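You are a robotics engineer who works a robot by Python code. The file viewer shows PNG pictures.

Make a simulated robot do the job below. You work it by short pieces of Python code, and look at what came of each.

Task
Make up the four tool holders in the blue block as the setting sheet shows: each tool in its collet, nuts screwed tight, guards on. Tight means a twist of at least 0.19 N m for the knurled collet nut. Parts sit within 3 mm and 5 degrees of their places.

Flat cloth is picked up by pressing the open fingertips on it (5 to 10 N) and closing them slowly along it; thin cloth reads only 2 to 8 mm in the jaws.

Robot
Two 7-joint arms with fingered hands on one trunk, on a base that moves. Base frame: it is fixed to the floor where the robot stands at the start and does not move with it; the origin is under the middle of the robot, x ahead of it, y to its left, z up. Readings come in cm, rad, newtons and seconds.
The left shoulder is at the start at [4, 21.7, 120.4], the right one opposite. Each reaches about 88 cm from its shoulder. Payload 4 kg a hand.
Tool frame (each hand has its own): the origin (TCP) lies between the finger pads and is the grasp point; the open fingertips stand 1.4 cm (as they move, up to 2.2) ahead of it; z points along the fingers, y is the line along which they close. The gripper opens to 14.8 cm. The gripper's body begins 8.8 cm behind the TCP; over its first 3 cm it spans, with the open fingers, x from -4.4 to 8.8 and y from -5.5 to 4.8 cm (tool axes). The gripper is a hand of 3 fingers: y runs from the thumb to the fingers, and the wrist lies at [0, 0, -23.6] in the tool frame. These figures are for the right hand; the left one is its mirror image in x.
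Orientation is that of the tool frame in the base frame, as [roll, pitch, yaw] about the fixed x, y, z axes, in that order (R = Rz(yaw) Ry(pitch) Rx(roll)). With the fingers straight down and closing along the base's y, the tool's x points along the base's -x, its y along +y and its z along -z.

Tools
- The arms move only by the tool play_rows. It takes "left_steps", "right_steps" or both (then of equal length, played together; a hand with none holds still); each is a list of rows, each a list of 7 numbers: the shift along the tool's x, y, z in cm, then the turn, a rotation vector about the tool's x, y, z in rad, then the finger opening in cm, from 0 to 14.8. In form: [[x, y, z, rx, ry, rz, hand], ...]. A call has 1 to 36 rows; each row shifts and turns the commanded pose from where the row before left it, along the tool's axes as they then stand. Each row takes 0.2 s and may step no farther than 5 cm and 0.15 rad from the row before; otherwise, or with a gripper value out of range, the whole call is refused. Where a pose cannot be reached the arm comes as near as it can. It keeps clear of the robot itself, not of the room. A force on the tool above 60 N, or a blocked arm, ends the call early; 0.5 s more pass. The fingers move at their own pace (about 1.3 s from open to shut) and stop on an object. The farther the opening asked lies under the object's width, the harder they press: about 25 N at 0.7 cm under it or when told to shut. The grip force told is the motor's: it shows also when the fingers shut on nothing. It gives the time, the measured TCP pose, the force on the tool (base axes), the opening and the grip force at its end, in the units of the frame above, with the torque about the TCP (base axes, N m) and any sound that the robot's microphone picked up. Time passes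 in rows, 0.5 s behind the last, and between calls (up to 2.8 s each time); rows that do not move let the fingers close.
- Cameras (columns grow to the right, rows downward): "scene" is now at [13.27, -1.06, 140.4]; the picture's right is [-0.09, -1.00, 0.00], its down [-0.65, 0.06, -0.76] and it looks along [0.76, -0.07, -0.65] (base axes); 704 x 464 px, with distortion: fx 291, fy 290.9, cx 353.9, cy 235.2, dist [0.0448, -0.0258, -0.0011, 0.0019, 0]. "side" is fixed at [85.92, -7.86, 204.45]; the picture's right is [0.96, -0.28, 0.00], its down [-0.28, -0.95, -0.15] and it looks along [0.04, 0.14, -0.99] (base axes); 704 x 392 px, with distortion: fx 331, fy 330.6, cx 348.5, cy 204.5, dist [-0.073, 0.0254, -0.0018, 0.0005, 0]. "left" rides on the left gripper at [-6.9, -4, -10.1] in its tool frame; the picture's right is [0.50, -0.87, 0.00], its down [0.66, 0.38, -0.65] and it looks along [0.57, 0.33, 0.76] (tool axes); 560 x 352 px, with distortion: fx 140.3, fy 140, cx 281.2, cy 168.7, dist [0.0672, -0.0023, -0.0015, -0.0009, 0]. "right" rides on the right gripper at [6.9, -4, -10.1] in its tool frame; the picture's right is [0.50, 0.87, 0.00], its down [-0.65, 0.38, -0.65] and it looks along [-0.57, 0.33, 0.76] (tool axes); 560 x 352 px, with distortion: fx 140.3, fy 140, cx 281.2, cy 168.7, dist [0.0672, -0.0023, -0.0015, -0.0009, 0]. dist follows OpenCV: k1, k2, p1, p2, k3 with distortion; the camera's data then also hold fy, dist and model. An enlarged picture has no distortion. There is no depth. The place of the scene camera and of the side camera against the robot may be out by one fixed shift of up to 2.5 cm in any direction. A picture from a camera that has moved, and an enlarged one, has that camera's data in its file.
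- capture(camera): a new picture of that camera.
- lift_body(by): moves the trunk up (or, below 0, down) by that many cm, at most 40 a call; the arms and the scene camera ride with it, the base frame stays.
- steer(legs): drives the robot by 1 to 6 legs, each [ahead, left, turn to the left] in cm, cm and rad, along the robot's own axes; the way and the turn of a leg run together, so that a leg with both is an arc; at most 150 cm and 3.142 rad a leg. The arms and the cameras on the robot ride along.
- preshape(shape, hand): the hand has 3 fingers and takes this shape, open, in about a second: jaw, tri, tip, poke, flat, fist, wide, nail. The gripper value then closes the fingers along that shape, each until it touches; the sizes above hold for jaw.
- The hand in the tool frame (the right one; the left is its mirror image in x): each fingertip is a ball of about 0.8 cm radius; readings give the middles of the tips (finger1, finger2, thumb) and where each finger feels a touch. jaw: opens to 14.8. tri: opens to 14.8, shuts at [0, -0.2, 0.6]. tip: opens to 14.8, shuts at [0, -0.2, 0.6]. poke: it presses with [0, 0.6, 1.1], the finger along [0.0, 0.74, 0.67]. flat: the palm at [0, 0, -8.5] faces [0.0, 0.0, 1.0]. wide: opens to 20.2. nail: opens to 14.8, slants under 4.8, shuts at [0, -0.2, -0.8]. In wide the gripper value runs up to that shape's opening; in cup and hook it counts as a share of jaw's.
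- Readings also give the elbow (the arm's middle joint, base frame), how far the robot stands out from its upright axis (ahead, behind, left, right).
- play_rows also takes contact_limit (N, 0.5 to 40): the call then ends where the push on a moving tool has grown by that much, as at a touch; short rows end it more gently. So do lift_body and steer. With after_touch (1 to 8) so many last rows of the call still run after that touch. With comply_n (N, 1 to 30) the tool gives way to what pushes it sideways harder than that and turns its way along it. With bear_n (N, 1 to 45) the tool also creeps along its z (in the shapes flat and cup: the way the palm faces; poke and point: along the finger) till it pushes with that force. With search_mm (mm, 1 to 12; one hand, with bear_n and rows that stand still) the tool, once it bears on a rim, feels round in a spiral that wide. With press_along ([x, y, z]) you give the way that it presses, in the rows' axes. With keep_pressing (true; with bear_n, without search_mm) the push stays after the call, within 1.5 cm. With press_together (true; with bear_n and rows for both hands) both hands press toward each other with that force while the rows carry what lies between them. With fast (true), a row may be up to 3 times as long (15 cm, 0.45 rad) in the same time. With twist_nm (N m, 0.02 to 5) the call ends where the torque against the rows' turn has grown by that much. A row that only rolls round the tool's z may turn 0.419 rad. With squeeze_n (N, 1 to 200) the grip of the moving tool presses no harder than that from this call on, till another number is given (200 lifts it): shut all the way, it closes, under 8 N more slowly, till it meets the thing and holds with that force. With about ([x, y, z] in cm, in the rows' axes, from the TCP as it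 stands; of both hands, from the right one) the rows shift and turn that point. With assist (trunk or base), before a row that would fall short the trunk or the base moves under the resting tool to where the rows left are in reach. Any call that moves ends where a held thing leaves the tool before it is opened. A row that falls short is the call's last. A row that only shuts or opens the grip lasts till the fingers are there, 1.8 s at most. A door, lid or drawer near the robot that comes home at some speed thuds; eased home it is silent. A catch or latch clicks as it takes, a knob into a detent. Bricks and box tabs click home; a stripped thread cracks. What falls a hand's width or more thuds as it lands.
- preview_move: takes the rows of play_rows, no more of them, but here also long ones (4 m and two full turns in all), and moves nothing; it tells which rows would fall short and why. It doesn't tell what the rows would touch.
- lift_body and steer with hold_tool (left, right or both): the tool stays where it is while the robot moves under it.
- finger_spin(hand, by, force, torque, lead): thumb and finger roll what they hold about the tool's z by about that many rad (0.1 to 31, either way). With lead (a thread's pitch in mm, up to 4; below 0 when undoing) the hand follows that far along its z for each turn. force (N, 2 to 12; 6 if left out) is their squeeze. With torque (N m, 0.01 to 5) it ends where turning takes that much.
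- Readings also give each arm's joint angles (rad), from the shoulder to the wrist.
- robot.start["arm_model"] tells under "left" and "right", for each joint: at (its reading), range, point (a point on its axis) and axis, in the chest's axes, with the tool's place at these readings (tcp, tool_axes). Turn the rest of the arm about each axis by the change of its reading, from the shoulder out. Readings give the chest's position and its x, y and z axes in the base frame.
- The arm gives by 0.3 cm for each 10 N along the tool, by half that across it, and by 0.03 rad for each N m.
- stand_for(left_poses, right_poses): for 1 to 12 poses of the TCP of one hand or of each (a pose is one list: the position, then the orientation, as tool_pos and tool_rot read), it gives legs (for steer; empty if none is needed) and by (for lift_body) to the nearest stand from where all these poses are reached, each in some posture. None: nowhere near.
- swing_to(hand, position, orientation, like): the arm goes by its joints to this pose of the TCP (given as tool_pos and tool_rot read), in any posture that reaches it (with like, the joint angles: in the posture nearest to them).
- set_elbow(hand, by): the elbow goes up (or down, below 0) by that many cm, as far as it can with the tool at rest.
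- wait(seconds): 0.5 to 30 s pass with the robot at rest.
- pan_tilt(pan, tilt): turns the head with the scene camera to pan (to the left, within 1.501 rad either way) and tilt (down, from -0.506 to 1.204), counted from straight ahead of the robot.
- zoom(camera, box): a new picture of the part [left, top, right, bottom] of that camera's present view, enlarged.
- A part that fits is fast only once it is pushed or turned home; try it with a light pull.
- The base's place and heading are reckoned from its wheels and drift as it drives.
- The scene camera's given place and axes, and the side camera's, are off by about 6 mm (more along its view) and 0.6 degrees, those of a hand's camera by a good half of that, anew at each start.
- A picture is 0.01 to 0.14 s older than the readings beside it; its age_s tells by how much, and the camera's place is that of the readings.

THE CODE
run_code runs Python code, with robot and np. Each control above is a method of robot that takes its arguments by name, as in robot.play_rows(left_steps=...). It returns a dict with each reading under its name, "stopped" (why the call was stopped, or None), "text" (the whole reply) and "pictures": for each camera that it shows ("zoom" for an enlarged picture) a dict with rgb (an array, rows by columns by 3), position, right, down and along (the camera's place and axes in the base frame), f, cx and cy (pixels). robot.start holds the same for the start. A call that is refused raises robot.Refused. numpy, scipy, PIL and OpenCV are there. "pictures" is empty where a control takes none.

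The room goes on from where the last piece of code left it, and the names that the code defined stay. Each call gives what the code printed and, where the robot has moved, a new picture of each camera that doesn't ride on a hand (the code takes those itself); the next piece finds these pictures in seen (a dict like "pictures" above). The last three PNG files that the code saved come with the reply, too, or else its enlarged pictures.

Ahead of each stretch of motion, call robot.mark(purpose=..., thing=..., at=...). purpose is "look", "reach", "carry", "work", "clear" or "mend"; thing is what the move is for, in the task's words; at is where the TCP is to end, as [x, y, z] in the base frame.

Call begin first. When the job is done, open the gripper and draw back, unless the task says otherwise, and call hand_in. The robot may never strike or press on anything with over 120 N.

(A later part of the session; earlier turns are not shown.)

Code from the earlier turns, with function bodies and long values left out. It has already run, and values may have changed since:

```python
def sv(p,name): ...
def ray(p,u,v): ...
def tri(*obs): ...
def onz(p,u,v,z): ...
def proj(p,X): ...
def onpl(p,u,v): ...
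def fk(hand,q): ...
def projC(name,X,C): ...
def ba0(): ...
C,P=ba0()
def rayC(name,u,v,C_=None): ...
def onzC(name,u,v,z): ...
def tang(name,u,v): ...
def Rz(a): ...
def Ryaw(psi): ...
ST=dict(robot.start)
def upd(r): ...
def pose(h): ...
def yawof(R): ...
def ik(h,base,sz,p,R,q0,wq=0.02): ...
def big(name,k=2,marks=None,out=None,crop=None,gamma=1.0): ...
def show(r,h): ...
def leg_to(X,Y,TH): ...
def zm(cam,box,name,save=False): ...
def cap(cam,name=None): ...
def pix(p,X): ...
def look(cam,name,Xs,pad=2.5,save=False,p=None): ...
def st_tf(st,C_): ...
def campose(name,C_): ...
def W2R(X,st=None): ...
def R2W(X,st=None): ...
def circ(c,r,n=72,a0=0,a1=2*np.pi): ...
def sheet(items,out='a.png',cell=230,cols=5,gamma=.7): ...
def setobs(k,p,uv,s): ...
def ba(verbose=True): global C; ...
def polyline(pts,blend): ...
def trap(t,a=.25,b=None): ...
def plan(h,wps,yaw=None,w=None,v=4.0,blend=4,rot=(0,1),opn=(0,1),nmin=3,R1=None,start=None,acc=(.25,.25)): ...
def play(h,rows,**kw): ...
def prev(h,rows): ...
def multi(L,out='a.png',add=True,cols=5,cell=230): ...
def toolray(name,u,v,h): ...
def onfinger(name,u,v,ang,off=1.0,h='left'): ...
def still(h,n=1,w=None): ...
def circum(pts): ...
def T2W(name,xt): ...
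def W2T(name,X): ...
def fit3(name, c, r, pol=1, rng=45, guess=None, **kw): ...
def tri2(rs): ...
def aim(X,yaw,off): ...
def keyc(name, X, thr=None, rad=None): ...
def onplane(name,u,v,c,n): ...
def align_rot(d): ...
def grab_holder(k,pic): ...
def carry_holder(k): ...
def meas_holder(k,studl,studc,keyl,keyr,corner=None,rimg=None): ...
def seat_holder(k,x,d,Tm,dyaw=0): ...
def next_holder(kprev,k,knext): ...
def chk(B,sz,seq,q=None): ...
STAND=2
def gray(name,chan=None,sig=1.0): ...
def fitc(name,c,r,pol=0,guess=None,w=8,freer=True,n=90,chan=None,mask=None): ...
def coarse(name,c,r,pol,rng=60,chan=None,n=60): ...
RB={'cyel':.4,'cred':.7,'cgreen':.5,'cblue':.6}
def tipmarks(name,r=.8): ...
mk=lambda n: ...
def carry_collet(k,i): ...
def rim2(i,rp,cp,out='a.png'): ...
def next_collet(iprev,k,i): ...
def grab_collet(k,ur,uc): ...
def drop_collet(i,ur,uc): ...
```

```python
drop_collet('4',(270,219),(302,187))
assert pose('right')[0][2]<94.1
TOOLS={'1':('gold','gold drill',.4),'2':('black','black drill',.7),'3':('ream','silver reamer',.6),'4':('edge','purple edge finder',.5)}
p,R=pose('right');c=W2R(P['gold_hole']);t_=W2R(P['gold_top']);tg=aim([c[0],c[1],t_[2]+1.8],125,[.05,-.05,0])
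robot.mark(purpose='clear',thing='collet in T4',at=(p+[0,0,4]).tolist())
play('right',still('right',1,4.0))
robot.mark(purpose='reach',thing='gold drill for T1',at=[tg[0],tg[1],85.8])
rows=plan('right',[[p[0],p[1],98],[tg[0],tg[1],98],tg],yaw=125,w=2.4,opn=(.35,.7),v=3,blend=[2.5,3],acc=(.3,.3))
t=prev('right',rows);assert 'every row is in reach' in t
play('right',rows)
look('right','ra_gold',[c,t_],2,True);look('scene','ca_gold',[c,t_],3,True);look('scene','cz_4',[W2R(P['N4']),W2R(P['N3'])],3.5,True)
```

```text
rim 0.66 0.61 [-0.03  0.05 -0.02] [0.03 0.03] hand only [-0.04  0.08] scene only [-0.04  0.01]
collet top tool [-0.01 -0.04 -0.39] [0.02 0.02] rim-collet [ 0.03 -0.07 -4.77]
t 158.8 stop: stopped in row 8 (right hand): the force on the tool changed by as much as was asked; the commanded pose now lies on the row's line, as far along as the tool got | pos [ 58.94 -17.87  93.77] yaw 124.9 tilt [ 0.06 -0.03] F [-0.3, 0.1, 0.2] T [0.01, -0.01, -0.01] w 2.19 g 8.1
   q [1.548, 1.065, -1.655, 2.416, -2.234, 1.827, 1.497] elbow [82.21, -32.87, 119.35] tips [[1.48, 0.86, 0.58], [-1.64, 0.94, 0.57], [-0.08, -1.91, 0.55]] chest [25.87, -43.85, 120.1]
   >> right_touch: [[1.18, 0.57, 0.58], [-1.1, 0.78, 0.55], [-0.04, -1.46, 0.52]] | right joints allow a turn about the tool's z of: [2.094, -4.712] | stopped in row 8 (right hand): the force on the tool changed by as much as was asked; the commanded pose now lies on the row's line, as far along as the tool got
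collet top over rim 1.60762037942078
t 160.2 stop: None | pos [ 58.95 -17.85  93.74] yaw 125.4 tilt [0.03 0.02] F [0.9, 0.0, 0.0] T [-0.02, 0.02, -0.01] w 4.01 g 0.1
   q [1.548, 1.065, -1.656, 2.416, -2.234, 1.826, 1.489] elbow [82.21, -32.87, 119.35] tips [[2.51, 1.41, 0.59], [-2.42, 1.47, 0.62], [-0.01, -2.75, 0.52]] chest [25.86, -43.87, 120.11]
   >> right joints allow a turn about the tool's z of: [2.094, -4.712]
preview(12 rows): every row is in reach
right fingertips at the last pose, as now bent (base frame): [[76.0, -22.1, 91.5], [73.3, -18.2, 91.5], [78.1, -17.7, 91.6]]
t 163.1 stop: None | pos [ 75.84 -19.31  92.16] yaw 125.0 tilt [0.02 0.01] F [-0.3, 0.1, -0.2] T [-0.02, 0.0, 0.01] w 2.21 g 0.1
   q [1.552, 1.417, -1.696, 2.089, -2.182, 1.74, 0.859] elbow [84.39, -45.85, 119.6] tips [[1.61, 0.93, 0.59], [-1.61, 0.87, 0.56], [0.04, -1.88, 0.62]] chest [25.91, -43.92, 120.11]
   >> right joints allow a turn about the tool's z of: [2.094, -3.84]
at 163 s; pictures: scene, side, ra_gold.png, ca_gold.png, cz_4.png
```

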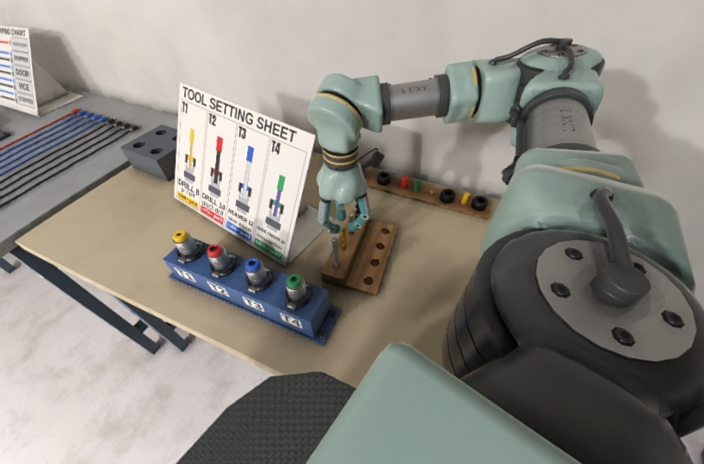

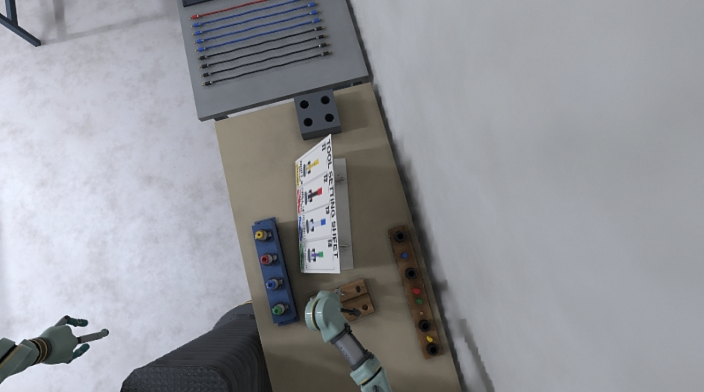

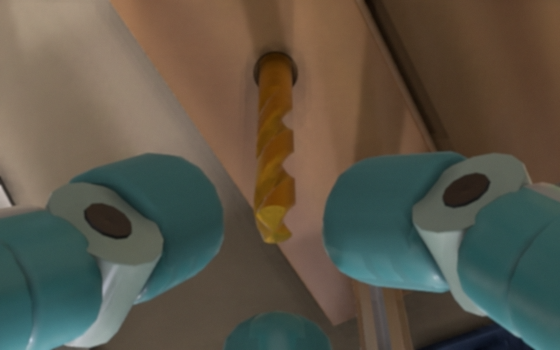

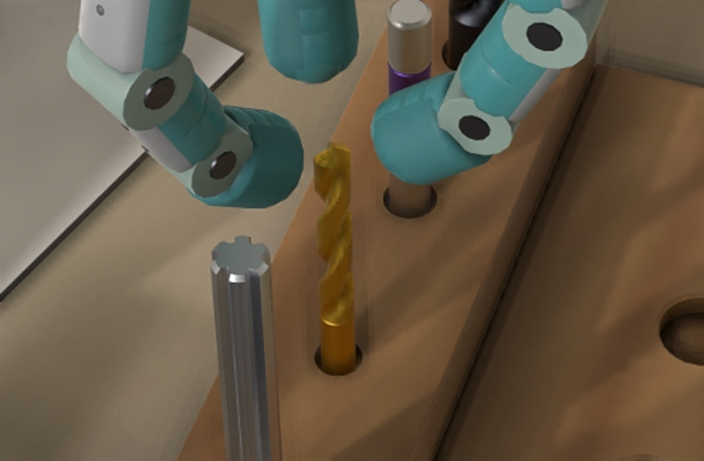

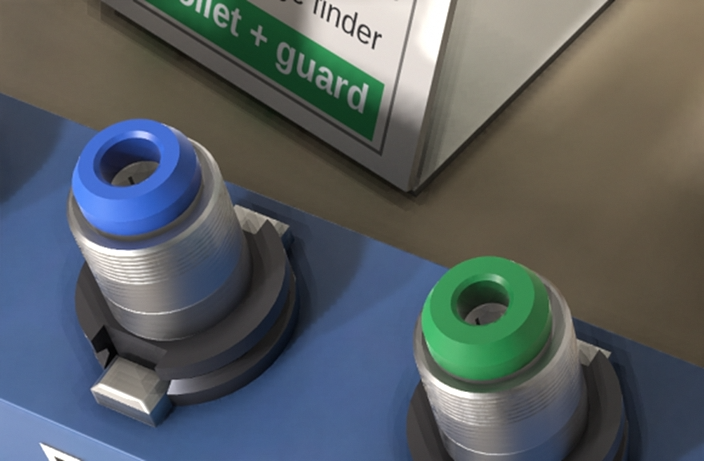

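```python
KC={'1':'cyel','2':'cred','3':'cblue','4':'cgreen'}
cs=cap('scene');sd=cap('side')
for i in '1234':
    P['K'+i]=P['N'+i]+[0,0,1.1]
    look('scene','cK'+i,[W2R(P['K'+i])],3,p=cs);look('side','sK'+i,[P['K'+i]],5,p=sd)
it=[]
for i in '1234':
    for c_ in 'cs':
        n=c_+'K'+i;it.append((n,n,[projC(n,circ(P['K'+i],1.05,30),C),projC(n,circ(P['K'+i],RB[KC[i]]+.13,24),C)]))
sheet(it,'a.png',cell=280,cols=4,gamma=.8)
def grab_tool(i,hr,hc,tr,tc,zt=85.15,sq=8):
    k=TOOLS[i][0];rp,cp='ra_'+k,'ca_'+k
    h,e=tri2([rayC(rp,*hr),rayC(cp,*hc)]);t_,e2=tri2([rayC(rp,*tr),rayC(cp,*tc)]);print('hole',np.round(h-P[k+'_hole'],2),np.round(e,2),'top',np.round(t_-P[k+'_top'],2),np.round(e2,2),'lean',np.round(t_-h,2))
    assert np.linalg.norm((h-P[k+'_hole'])[:2])<.4
    c=W2R(h+(t_-h)*(zt-83.4)/(t_[2]-h[2]));dz=h[2]-P[k+'_hole'][2]
    tg=aim([c[0],c[1],zt+.58+.5*dz],125,[0,-.03,0])
    play('right',plan('right',[tg],yaw=125,v=1.8,nmin=4)+still('right',1,0),squeeze_n=sq)
    print(ST.get('right_touch'))
    p,R=pose('right');look('right','rg_'+k,[p+[0,0,-2.5],p+[0,0,4]],2,True);look('scene','cg_'+k,[p],5,True)
grab_tool('1',(276,69),(338,357),(273,222),(333,153))
```

```text
hole [ 0.07  0.07 -0.07] [0.02 0.02] top [-0.04  0.07 -0.04] [0.03 0.03] lean [-0.01 -0.    7.01]
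t 165.9 stop: None | pos [ 75.74 -19.33  85.67] yaw 125.0 tilt [0.02 0.01] F [0.4, 0.0, 0.2] T [0.02, -0.01, 0.02] w 0.32 g 8.2
   q [1.415, 1.377, -1.775, 2.033, -2.203, 1.504, 0.969] elbow [84.19, -44.24, 118.4] tips [[0.9, 0.37, 0.56], [-0.93, 0.37, 0.58], [0.05, -0.9, 0.61]] chest [26.01, -43.87, 120.43]
   >> right_touch: [[0.28, 0.19, 0.62], [-0.39, 0.23, 0.6], [-0.02, -0.28, 0.57]] | right joints allow a turn about the tool's z of: [2.094, -4.014]
[[0.28, 0.19, 0.62], [-0.39, 0.23, 0.6], [-0.02, -0.28, 0.57]]
at 166 s; pictures: scene, side, a.png, rg_gold.png, cg_gold.png
```

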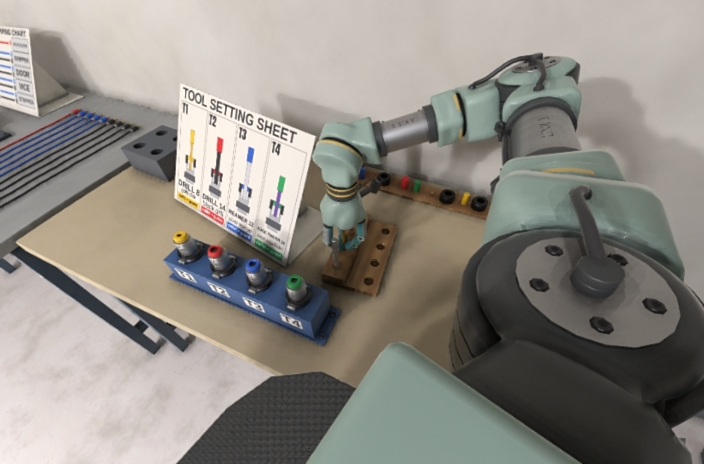

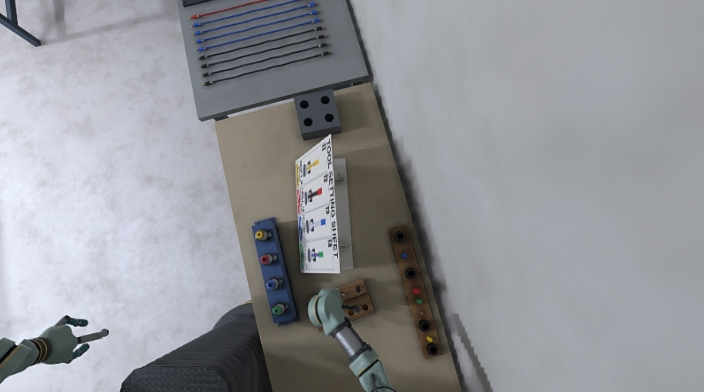

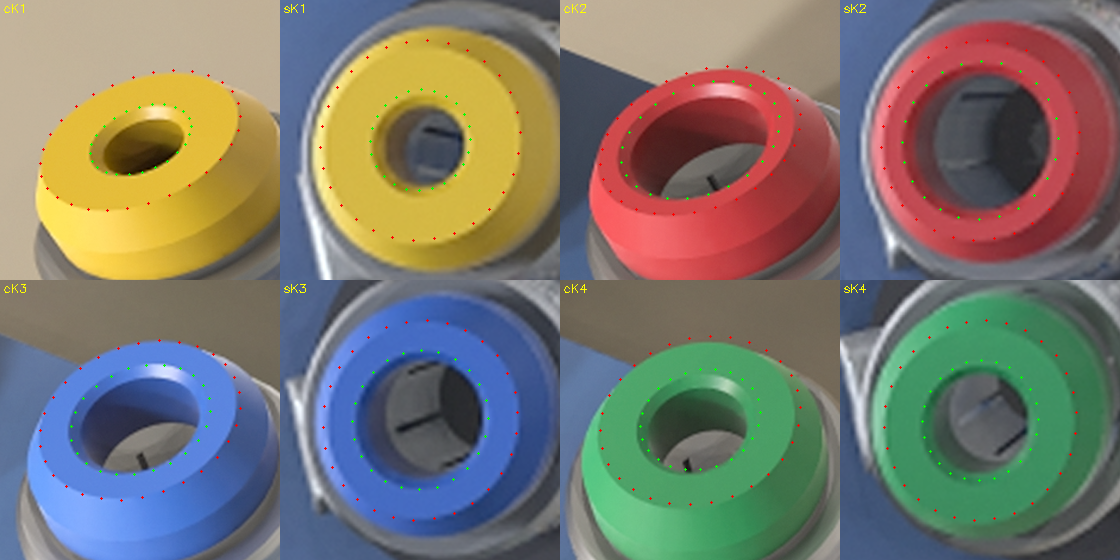

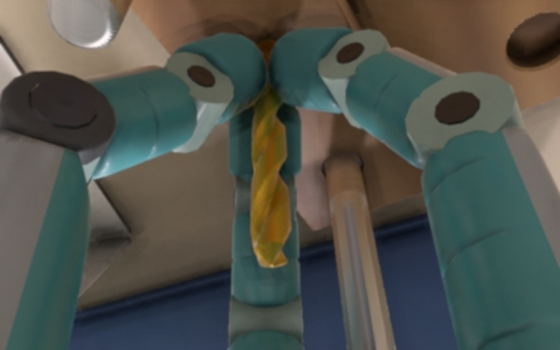

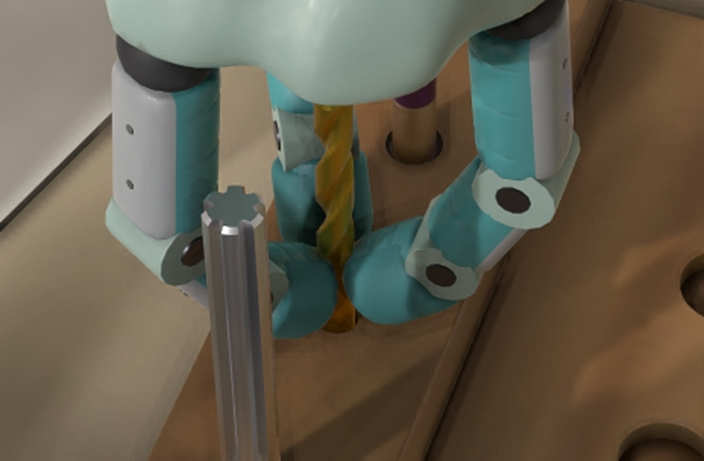

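```python
def carry_tool(i):
    k=TOOLS[i][0];p,R=pose('right');T=W2R(P['K'+i]);L=p[2]-80.35;tg=aim([T[0],T[1],T[2]+L+1.0],125,[0,0,0]);zc=tg[2]+1.3
    robot.mark(purpose='carry',thing=TOOLS[i][1]+' into its collet in T'+i,at=[tg[0],tg[1],T[2]+L-3.3])
    via=[[62,-21,zc]] if i in '12' else ([[64,-21,zc]] if i=='3' else [])
    rows=plan('right',[[p[0],p[1],zc]]+via+[[tg[0],tg[1],zc],tg],yaw=125,v=3.4,blend=[2.5]+[9]*len(via)+[1.25],acc=(.35,.3))
    t=prev('right',rows);assert 'every row is in reach' in t
    play('right',rows);p,R=pose('right');print(ST.get('right_touch'))
    look('right','rt_'+i,[T,T+[0,0,2]],1.8,True);look('right','ru_'+i,[p+[0,0,-2.5],p+[0,0,7]],2,True);look('scene','ct_'+i,[T+[0,0,.5],p+[0,0,2]],3,True)
carry_tool('1')
```

```text
preview(25 rows): every row is in reach
right fingertips at the last pose, as now bent (base frame): [[59.4, 6.7, 99.4], [58.4, 8.2, 99.5], [60.0, 8.2, 99.5]]
t 172.1 stop: None | pos [ 59.35   7.58 100.13] yaw 125.0 tilt [0.07 0.05] F [0.0, 0.4, -0.3] T [-0.02, 0.04, -0.02] w 0.32 g 8.4
   q [1.693, 0.548, -1.655, 1.363, -2.084, 1.909, 0.911] elbow [71.78, -17.84, 123.63] tips [[0.78, 0.51, 0.63], [-0.89, 0.53, 0.56], [0.01, -0.91, 0.51]] chest [25.8, -43.71, 119.99]
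   >> right_touch: [[0.28, 0.27, 0.55], [-0.41, 0.14, 0.55], [-0.04, -0.35, 0.59]] | right joints allow a turn about the tool's z of: [2.443, -4.014]
[[0.28, 0.27, 0.55], [-0.41, 0.14, 0.55], [-0.04, -0.35, 0.59]]
at 172 s; pictures: scene, side, rt_1.png, ru_1.png, ct_1.png
```

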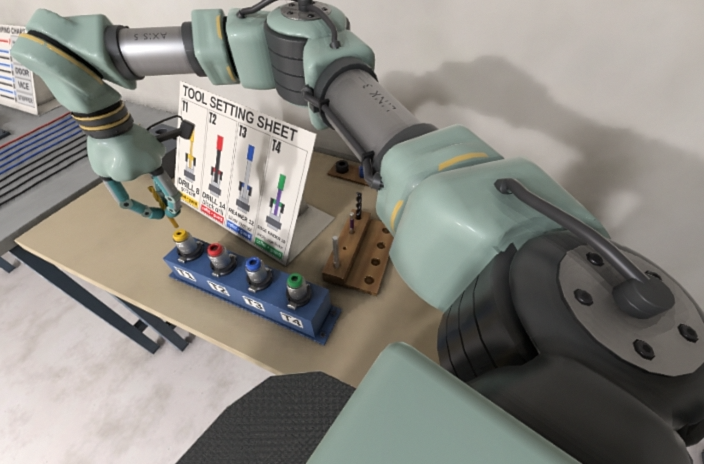

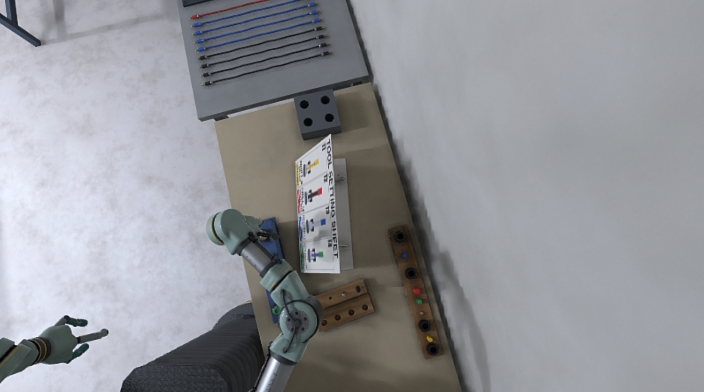

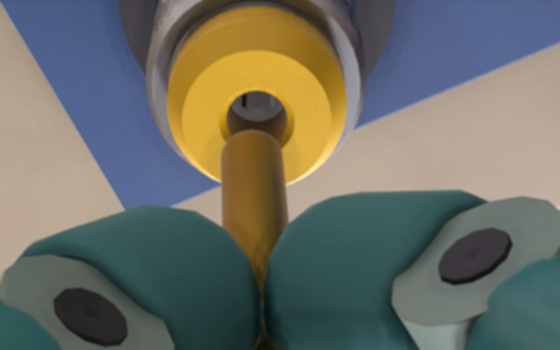

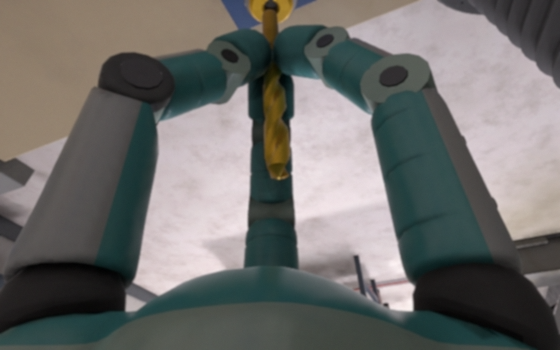

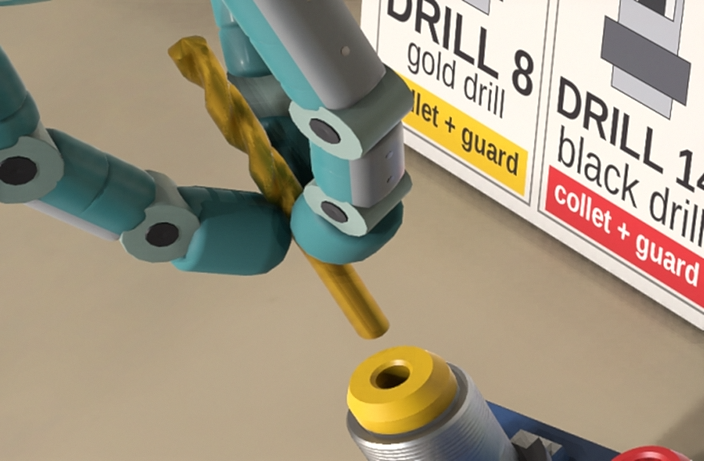

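```python
def axis_planes(views):
    # views: list of ((pic,u,v),(pic,u,v)) centre-line points, one pair per camera
    pl=[]
    for a,b in views:
        o,d1=rayC(*a);_,d2=rayC(*b);n=np.cross(d1,d2);pl.append((o,n/np.linalg.norm(n)))
    d=np.cross(pl[0][1],pl[1][1]);d/=np.linalg.norm(d);d*=np.sign(d[2]);return pl,d
def at_z(pl,z):
    A=np.array([n[:2] for o,n in pl]);b=np.array([n@o-n[2]*z for o,n in pl]);return np.array([*np.linalg.solve(A,b),z])
def meas_tool(i,rb,rtp,cb,ctp,hr,hc):
    pl,d=axis_planes([(('rt_'+i,*rb),('ru_'+i,*rtp)),(('ct_'+i,*cb),('ct_'+i,*ctp))])
    h,e=tri2([rayC('rt_'+i,*hr),rayC('ct_'+i,*hc)]);z=h[2]
    X=[onzC('rt_'+i,*hr,z),onzC('ct_'+i,*hc,z)]
    A=np.array([n[:2] for o,n in pl]);s=np.array([n@(x-o) for (o,n),x in zip(pl,X)]);dl=np.linalg.solve(A,s)
    a=at_z(pl,z);o,dd=rayC('ct_'+i,*cb);bot,_=tri2([(o,dd),(a,d)])
    print('lean deg',np.round(np.degrees(d[:2]),2),'bore-model',np.round(h-P['K'+i],2),np.round(e,2),'shift',np.round(dl,3),'gap',round(bot[2]-z,2),'cond',round(np.linalg.cond(A),1),'axis at TCP',np.round(W2T('rt_'+i,at_z(pl,pose('right')[0][2]-.6)),2))
    r=TOOLS[i][2];items=[]
    for n_,x in zip(['rt_'+i,'ct_'+i],X):
        items.append((n_,n_,[projC(n_,circ(x,r+.12,30),C),projC(n_,circ(x,1.02,30),C),np.concatenate([projC(n_,circ(bot+d*t,r,24),C) for t in(0,1.2)])]))
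    sheet(items,'a.png',cell=460,gamma=.8)
    return dict(a=a,d=d,dl=dl,gap=bot[2]-z)
M=meas_tool('1',(253,156),(278,170),(372,326),(186,49),(257,117),(392,375))
```

```text
lean deg [-1.21 -1.6 ] bore-model [ 0.05  0.21 -0.18] [0.06 0.06] shift [-0.273  0.028] gap 1.65 cond 1.0 axis at TCP [-0.08 -0.08  0.6 ]
at 172 s; pictures: a.png
```

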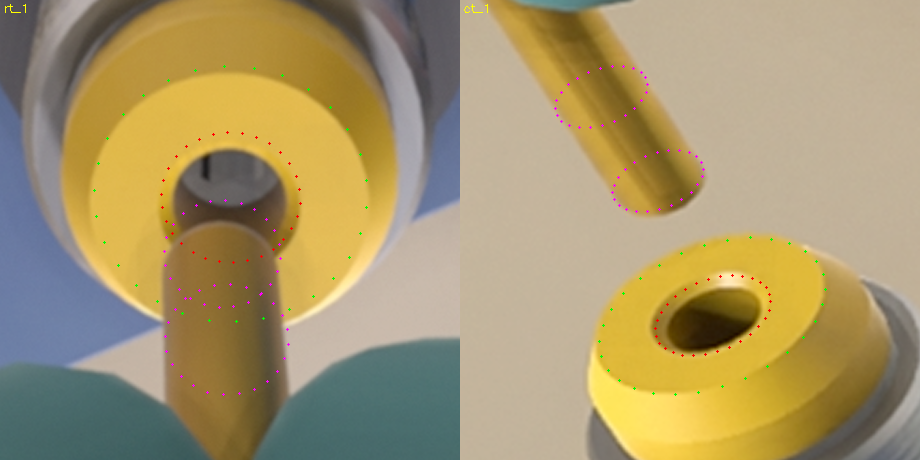

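```python
def insert(M,depth,lim=4,v=.5):
    p,R=pose('right');Rs,_=st_tf(STAND,C);Q=align_rot(Rs.T@M['d']);a=W2R(M['a']);a2=W2R(M['a']+[*M['dl'],0])
    p1=a2+Q@(p-a);Rn=Q@R;g=M['gap']
    r1=plan('right',[p1-[0,0,max(g-.6,0)]],R1=Rn,yaw=np.degrees(yawof(Rn)),v=.5,nmin=3,acc=(.3,.05))
    r2=plan('right',[p1-[0,0,g+depth]],R1=Rn,v=v,acc=(.01,.1),start=(p1-[0,0,max(g-.6,0)],Rn))
    r=play('right',r1+r2,contact_limit=lim);dep=p1[2]-g-pose('right')[0][2];print('depth in',round(dep,2),'xy off',np.round((pose('right')[0]-p1)[:2],2));return dep
insert(M,3.7)
p,R=pose('right');look('scene','cv_1',[p],5,True)
```

```text
t 175.5 stop: stopped in row 13 (right hand): the force on the tool changed by as much as was asked; the commanded pose now lies on the row's line, as far along as the tool got | pos [59.21  7.91 95.18] yaw 125.1 tilt [-1.37 -1.59] F [1.7, -1.1, 2.7] T [0.02, -0.01, 0.03] w 0.33 g 8.2
   q [1.599, 0.527, -1.653, 1.307, -2.08, 1.841, 0.909] elbow [71.14, -17.1, 120.47] tips [[0.78, 0.51, 0.63], [-0.89, 0.53, 0.56], [0.0, -0.92, 0.58]] chest [25.8, -43.72, 119.99]
   >> right_touch: [[0.25, 0.24, 0.63], [-0.42, 0.37, 0.54], [-0.01, -0.3, 0.57]] | right joints allow a turn about the tool's z of: [2.443, -3.84] | stopped in row 13 (right hand): the force on the tool changed by as much as was asked; the commanded pose now lies on the row's line, as far along as the tool got
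depth in 3.31 xy off [-0.    0.12]
at 175 s; pictures: scene, side, cv_1.png
```

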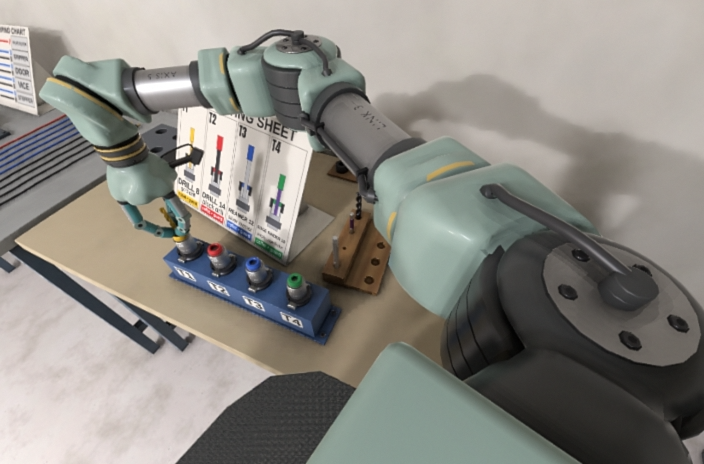

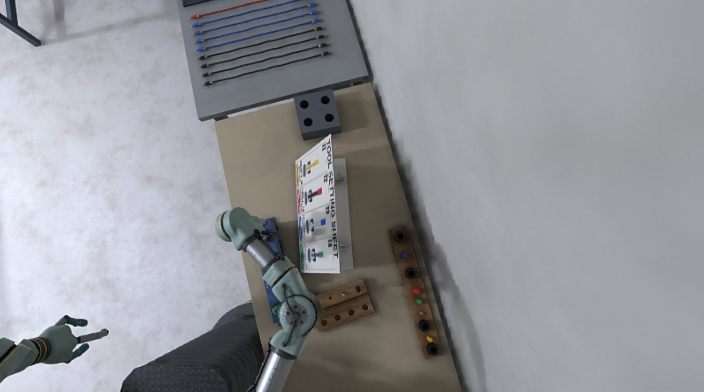

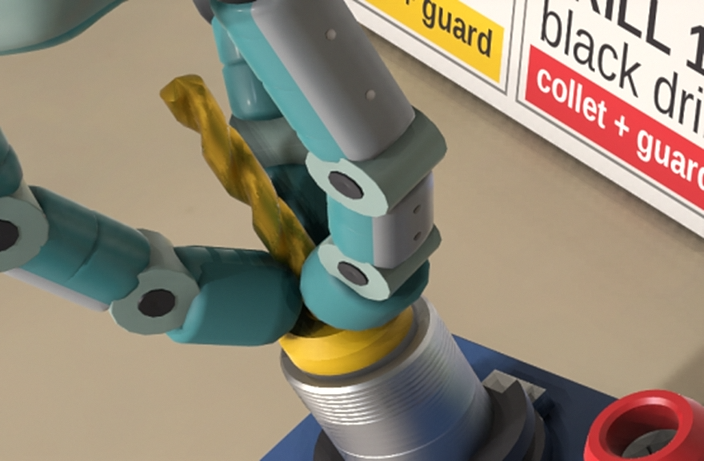

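```python
TOPZ={'1':100.6,'2':101.7,'3':102.8,'4':99.7}
def next_tool(iprev,i,w):
    k=TOOLS[i][0];p,R=pose('right');c=W2R(P[k+'_hole']);t_=W2R(P[k+'_top']);tg=aim([c[0],c[1],t_[2]+1.8],125,[0,-.03,0]);zc=TOPZ[iprev]+3.4
    robot.mark(purpose='clear',thing=TOOLS[iprev][1]+' in T'+iprev,at=[p[0],p[1],zc])
    play('right',still('right',1,w))
    robot.mark(purpose='reach',thing=TOOLS[i][1]+' for T'+i,at=[tg[0],tg[1],86.1])
    via=[[62,-22,zc]] if iprev in '12' else [[66,-21,zc]]
    rows=plan('right',[[p[0],p[1],zc]]+via+[[tg[0],tg[1]-1,98],tg],yaw=125,v=3.6,blend=[1.5,9,3.5],acc=(.3,.3))
    t=prev('right',rows);assert 'every row is in reach' in t
    play('right',rows)
    look('right','ra_'+k,[c,t_],2,True);look('scene','ca_'+k,[c,t_],3,True)
    K=W2R(P['K'+iprev]);look('scene','cw_'+iprev,[K,K+[0,0,8]],2.5,True)
next_tool('1','2',2.9)
```

```text
t 176.7 stop: None | pos [59.07  7.94 95.19] yaw 125.1 tilt [-1.37 -1.59] F [0.0, 0.1, 0.0] T [0.01, 0.01, -0.03] w 2.79 g 0.1
   q [1.597, 0.527, -1.653, 1.309, -2.08, 1.841, 0.911] elbow [71.12, -17.17, 120.66] tips [[1.87, 1.15, 0.56], [-1.88, 1.15, 0.65], [0.05, -2.18, 0.53]] chest [25.79, -43.71, 119.99]
   >> right joints allow a turn about the tool's z of: [2.443, -3.84]
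preview(26 rows): every row is in reach
right fingertips at the last pose, as now bent (base frame): [[86.2, -20.7, 92.8], [84.0, -17.6, 92.8], [87.8, -17.3, 92.8]]
t 182.9 stop: None | pos [ 86.06 -18.52  93.15] yaw 125.2 tilt [ 0.14 -0.04] F [0.3, 0.6, -0.2] T [0.0, -0.02, -0.03] w 2.82 g 0.0
   q [1.597, 1.44, -1.695, 1.744, -2.142, 1.777, 0.469] elbow [84.17, -46.61, 119.76] tips [[1.87, 1.15, 0.56], [-1.88, 1.15, 0.65], [0.05, -2.18, 0.53]] chest [26.01, -43.88, 119.87]
   >> right joints allow a turn about the tool's z of: [2.443, -3.491]
at 183 s; pictures: scene, side, ra_black.png, ca_black.png, cw_1.png
```

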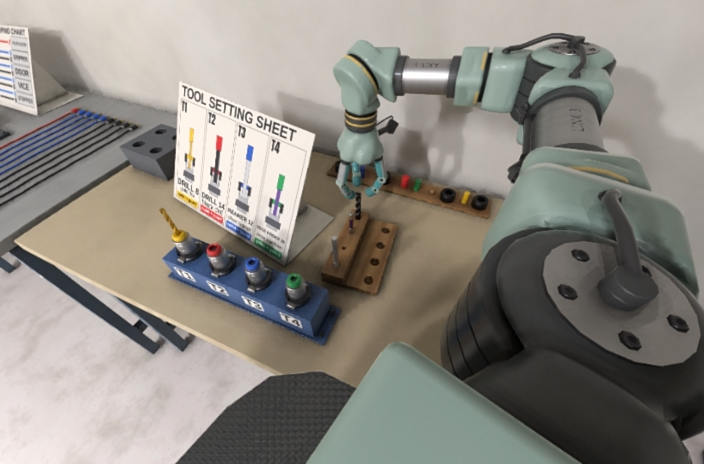

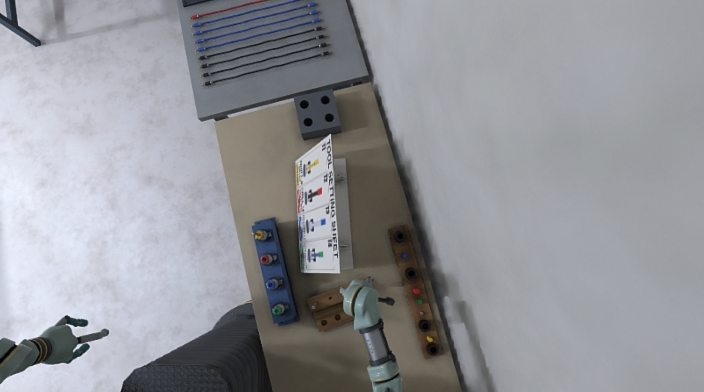

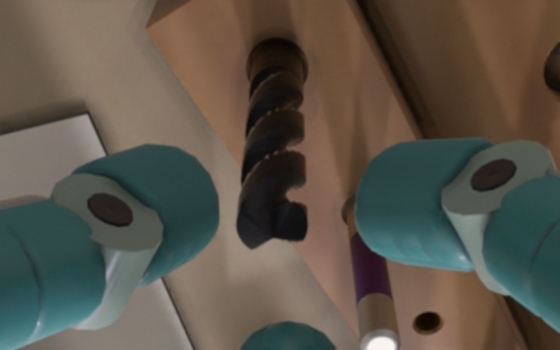

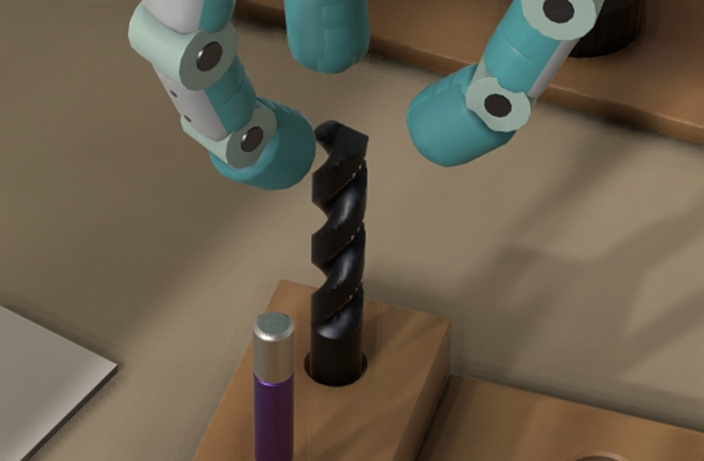

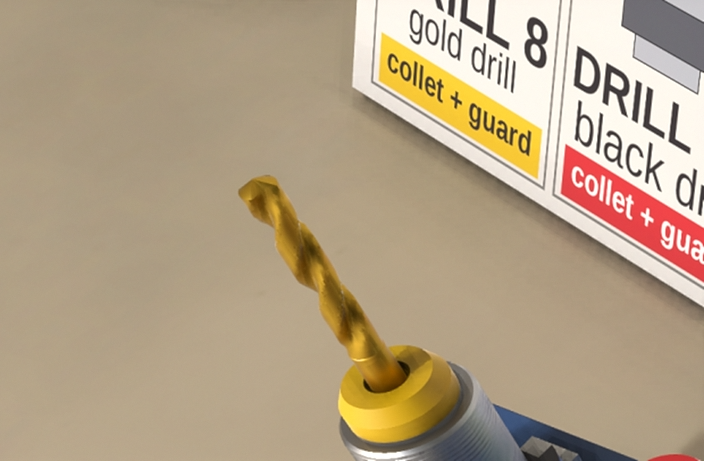

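```python
look('side','sw_1',[P['K1']+[0,0,4]],5)
o,d=rayC('cw_1',257,182);x,e=tri2([(o,d),(P['K1'],np.array([0,0,1.]))]);print('gold top over block',x[2]-P['T1'][2],e)
grab_tool('2',(277,65),(336,366),(272,218),(341,137),zt=85.45,sq=10)
assert len(ST['right_touch'])>=3
carry_tool('2')
```

```text
gold top over block 12.61427510714205 [0.014749103056319643, 0.014749103056302549]
hole [ 0.05  0.07 -0.08] [0.02 0.02] top [ 0.05  0.   -0.21] [0. 0.] lean [ 0.04 -0.02  8.01]
t 185.9 stop: None | pos [ 86.19 -18.41  86.31] yaw 124.5 tilt [ 0.13 -0.12] F [-0.4, 0.1, 0.5] T [0.02, 0.03, 0.02] w 0.97 g 6.9
   q [1.449, 1.396, -1.763, 1.686, -2.072, 1.503, 0.588] elbow [84.53, -45.06, 118.33] tips [[1.09, 0.58, 0.6], [-1.16, 0.64, 0.61], [0.04, -1.16, 0.62]] chest [26.1, -43.83, 120.19]
   >> right_touch: [[0.43, 0.44, 0.64], [-0.61, 0.48, 0.6], [0.03, -0.68, 0.62]] | right joints allow a turn about the tool's z of: [2.443, -3.665]
[[0.43, 0.44, 0.64], [-0.61, 0.48, 0.6], [0.03, -0.68, 0.62]]
preview(25 rows): every row is in reach
right fingertips at the last pose, as now bent (base frame): [[59.0, -2.1, 99.9], [57.7, -0.3, 100.0], [59.9, -0.2, 100.0]]
t 192.2 stop: None | pos [ 58.85  -0.79 100.7 ] yaw 125.2 tilt [-0.14  0.25] F [0.1, -0.4, -1.5] T [0.01, -0.03, 0.0] w 0.92 g 10.0
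   q [1.702, 0.74, -1.623, 1.78, -2.096, 1.923, 1.129] elbow [76.44, -23.05, 123.67] tips [[0.97, 0.56, 0.57], [-1.09, 0.62, 0.49], [0.04, -1.16, 0.62]] chest [25.93, -43.63, 120.04]
   >> right_touch: [[0.46, 0.45, 0.63], [-0.72, 0.48, 0.57], [0.04, -0.69, 0.64]] | right joints allow a turn about the tool's z of: [2.269, -4.189]
[[0.46, 0.45, 0.63], [-0.72, 0.48, 0.57], [0.04, -0.69, 0.64]]
at 192 s; pictures: scene, side, rt_2.png, ru_2.png, ct_2.png
```

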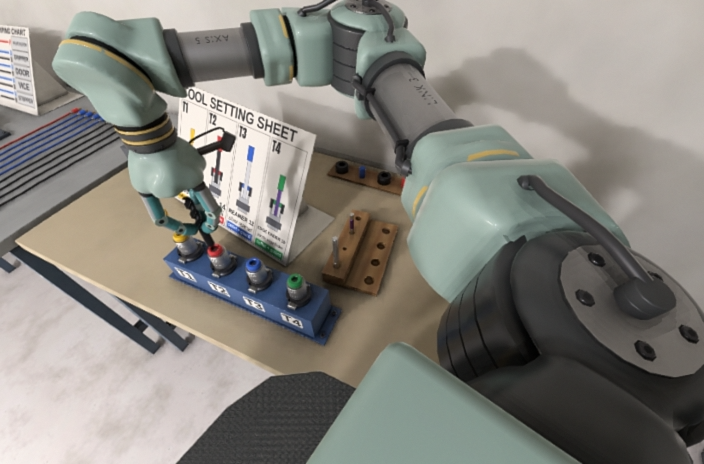

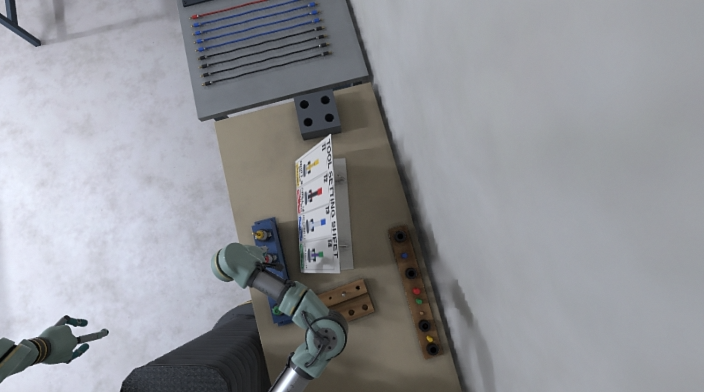

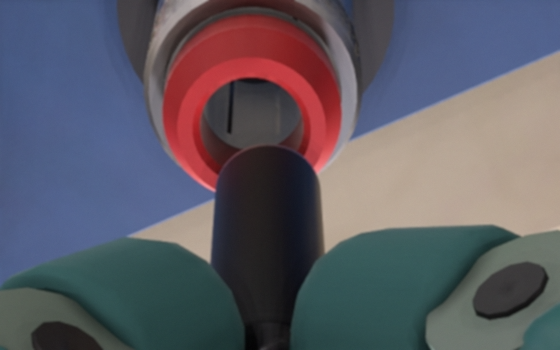

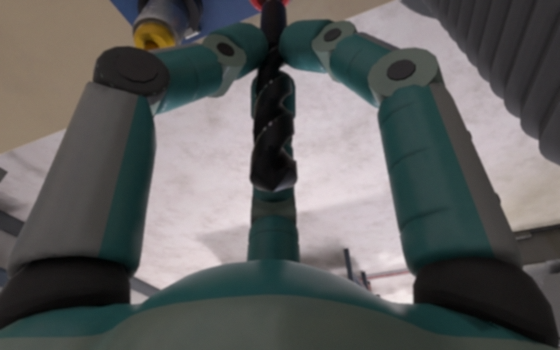

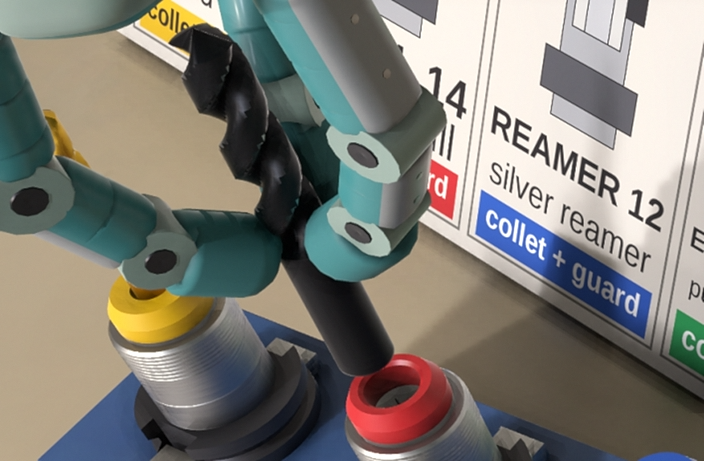

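```python
M=meas_tool('2',(268,196),(273,172),(364,352),(200,45),(252,124),(392,385))
big('ct_2',2,gamma=.6,crop=(150,0,480,461),out='b.png',marks=[(np.concatenate([projC('ct_2',circ(M['a']+M['d']*t,.7,24),C) for t in(M['gap'],5,9,12)]),(255,0,255))])
```

```text
lean deg [ 0.8 -0.7] bore-model [ 0.02  0.25 -0.25] [0.09 0.09] shift [0.321 0.097] gap 1.65 cond 1.1 axis at TCP [-0.06 -0.08  0.6 ]
at 192 s; pictures: a.png, b.png
```

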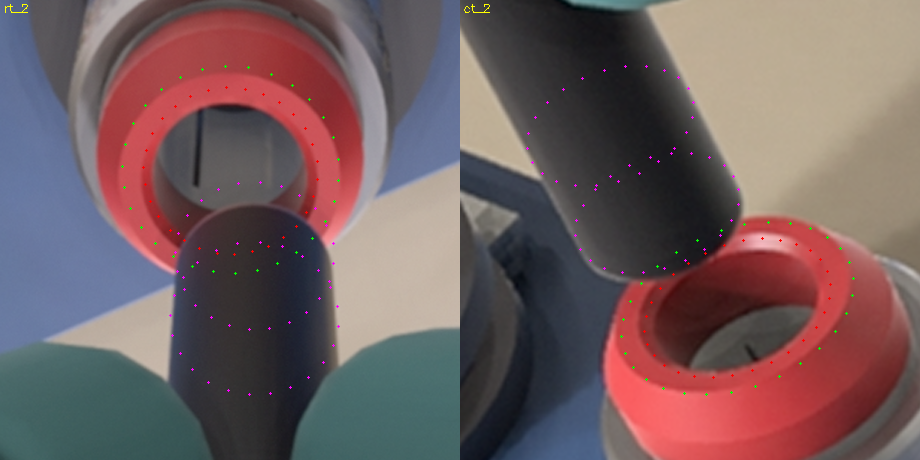

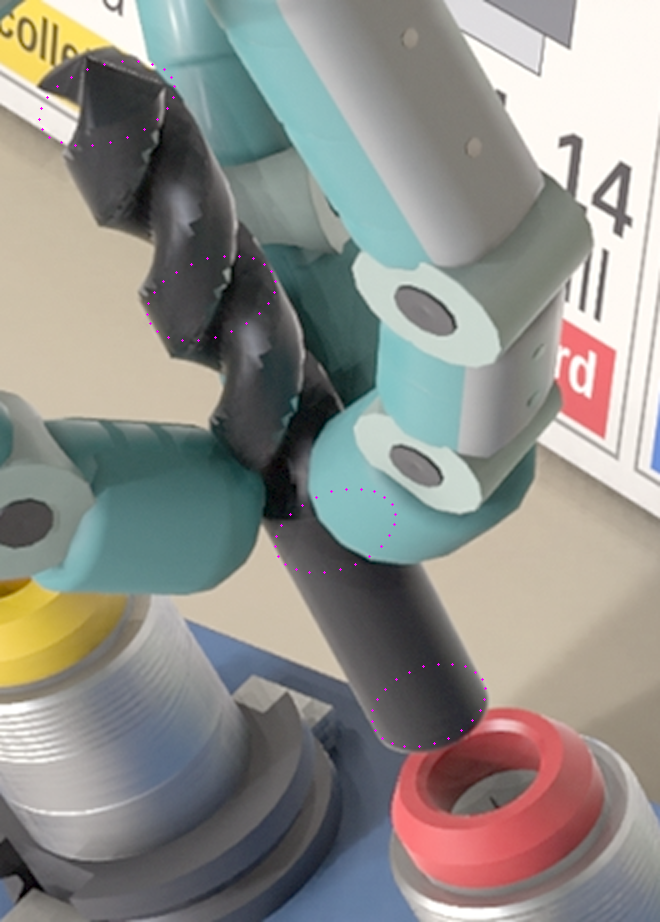

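```python
dep=insert(M,3.7)
assert dep>3.1
next_tool('2','3',2.7)
```

```text
t 195.5 stop: stopped in row 13 (right hand): the force on the tool changed by as much as was asked; the commanded pose now lies on the row's line, as far along as the tool got | pos [59.04 -0.54 95.88] yaw 125.2 tilt [ 0.93 -0.46] F [0.9, 0.1, 0.2] T [-0.03, 0.04, 0.06] w 0.92 g 10.2
   q [1.613, 0.73, -1.648, 1.772, -2.149, 1.855, 1.166] elbow [76.14, -22.55, 120.97] tips [[0.97, 0.56, 0.57], [-1.09, 0.62, 0.49], [0.04, -1.16, 0.62]] chest [25.94, -43.61, 120.04]
   >> right_touch: [[0.57, 0.38, 0.58], [-0.74, 0.42, 0.59], [0.03, -0.69, 0.61]] | right joints allow a turn about the tool's z of: [2.269, -4.189] | stopped in row 13 (right hand): the force on the tool changed by as much as was asked; the commanded pose now lies on the row's line, as far along as the tool got
depth in 3.17 xy off [-0.03  0.06]
t 196.6 stop: None | pos [59.06 -0.57 95.91] yaw 125.2 tilt [ 1.02 -0.4 ] F [-0.8, -0.9, -0.3] T [0.02, -0.01, -0.04] w 2.61 g 0.0
   q [1.613, 0.73, -1.648, 1.772, -2.15, 1.855, 1.166] elbow [76.14, -22.55, 120.97] tips [[1.84, 1.0, 0.59], [-1.91, 1.12, 0.64], [0.02, -2.15, 0.6]] chest [25.92, -43.64, 120.04]
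   >> right joints allow a turn about the tool's z of: [2.269, -4.189]
preview(17 rows): every row is in reach
right fingertips at the last pose, as now bent (base frame): [[70.8, -22.0, 93.7], [68.7, -19.0, 93.7], [72.4, -18.7, 93.7]]
t 201.2 stop: None | pos [ 70.6  -20.05  94.39] yaw 125.1 tilt [ 0.06 -0.24] F [1.1, -0.2, 0.1] T [0.02, 0.01, 0.01] w 2.63 g 0.0
   q [1.602, 1.379, -1.682, 2.253, -2.19, 1.82, 1.019] elbow [84.35, -44.3, 119.94] tips [[1.94, 1.05, 0.64], [-1.91, 1.12, 0.64], [0.02, -2.15, 0.6]] chest [26.0, -43.8, 120.15]
   >> right joints allow a turn about the tool's z of: [1.92, -4.014]
at 201 s; pictures: scene, side, ra_ream.png, ca_ream.png, cw_2.png
```

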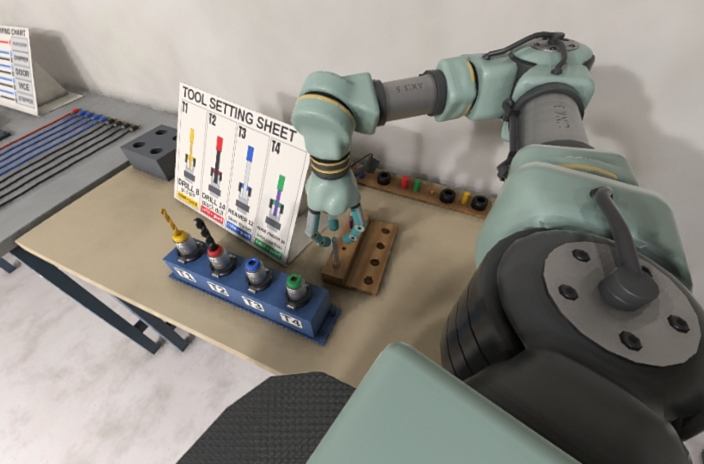

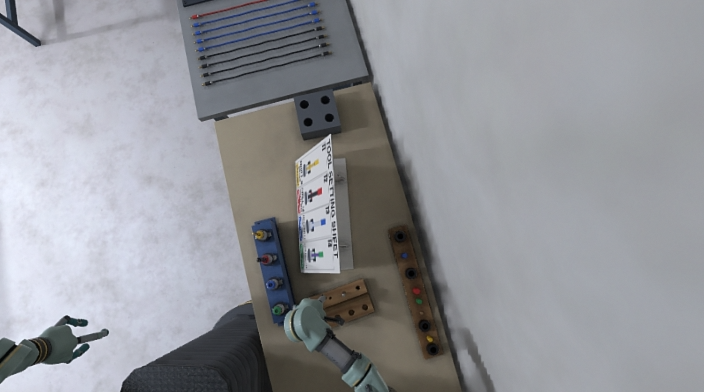

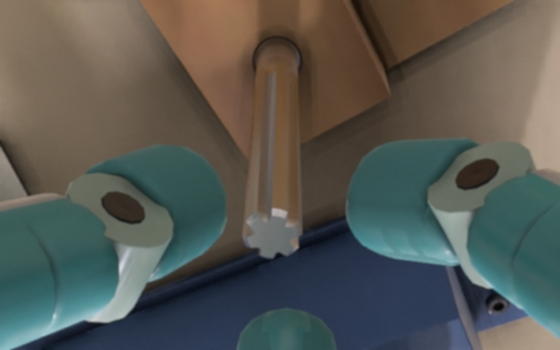

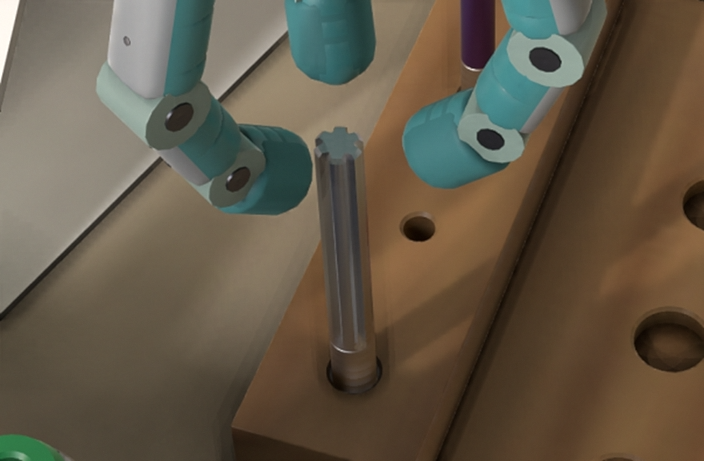

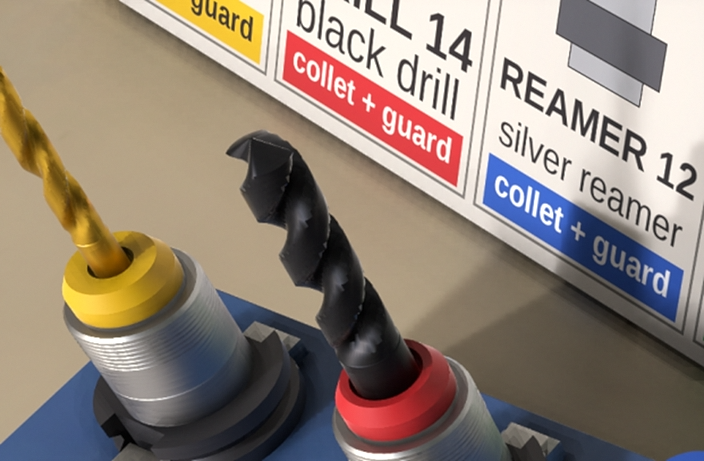

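```python
o,d=rayC('cw_2',249,138);x,e=tri2([(o,d),(P['K2'],np.array([0,0,1.]))]);print('black top over block',x[2]-P['T2'][2],e)
grab_tool('3',(277,60),(354,373),(272,235),(339,142),zt=85.7,sq=10)
assert len(ST['right_touch'])>=3
carry_tool('3')
```

```text
black top over block 13.97538707357893 [0.030069614401126165, 0.030069614401127695]
hole [-0.    0.07 -0.18] [0.01 0.01] top [-0.03  0.04  0.04] [0.02 0.02] lean [ 0.02 -0.03  9.52]
t 204.3 stop: None | pos [ 70.73 -19.5   86.16] yaw 124.7 tilt [-0.36  0.17] F [0.8, 0.3, 0.1] T [0.02, 0.0, 0.03] w 0.79 g 7.3
   q [1.457, 1.335, -1.813, 2.189, -2.257, 1.543, 1.161] elbow [84.19, -43.19, 117.93] tips [[1.03, 0.64, 0.62], [-1.11, 0.64, 0.53], [0.0, -1.05, 0.6]] chest [25.86, -43.79, 119.99]
   >> right_touch: [[0.52, 0.41, 0.56], [-0.53, 0.41, 0.51], [0.01, -0.56, 0.63]] | right joints allow a turn about the tool's z of: [1.92, -4.363]
[[0.52, 0.41, 0.56], [-0.53, 0.41, 0.51], [0.01, -0.56, 0.63]]
preview(15 rows): every row is in reach
right fingertips at the last pose, as now bent (base frame): [[59.1, -10.5, 99.8], [57.9, -8.8, 99.8], [59.8, -8.8, 99.8]]
t 207.8 stop: None | pos [ 58.79  -9.29 100.61] yaw 125.1 tilt [ 0.07 -0.16] F [0.4, -0.4, -1.3] T [0.01, 0.0, 0.0] w 0.75 g 9.8
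   q [1.691, 0.904, -1.585, 2.11, -2.107, 1.957, 1.283] elbow [79.83, -27.77, 123.07] tips [[0.98, 0.47, 0.57], [-1.11, 0.57, 0.47], [0.0, -1.05, 0.6]] chest [26.04, -43.67, 120.18]
   >> right_touch: [[0.55, 0.35, 0.56], [-0.62, 0.42, 0.52], [-0.01, -0.49, 0.6]] | right joints allow a turn about the tool's z of: [2.269, -4.363]
[[0.55, 0.35, 0.56], [-0.62, 0.42, 0.52], [-0.01, -0.49, 0.6]]
at 208 s; pictures: scene, side, rt_3.png, ru_3.png, ct_3.png
```

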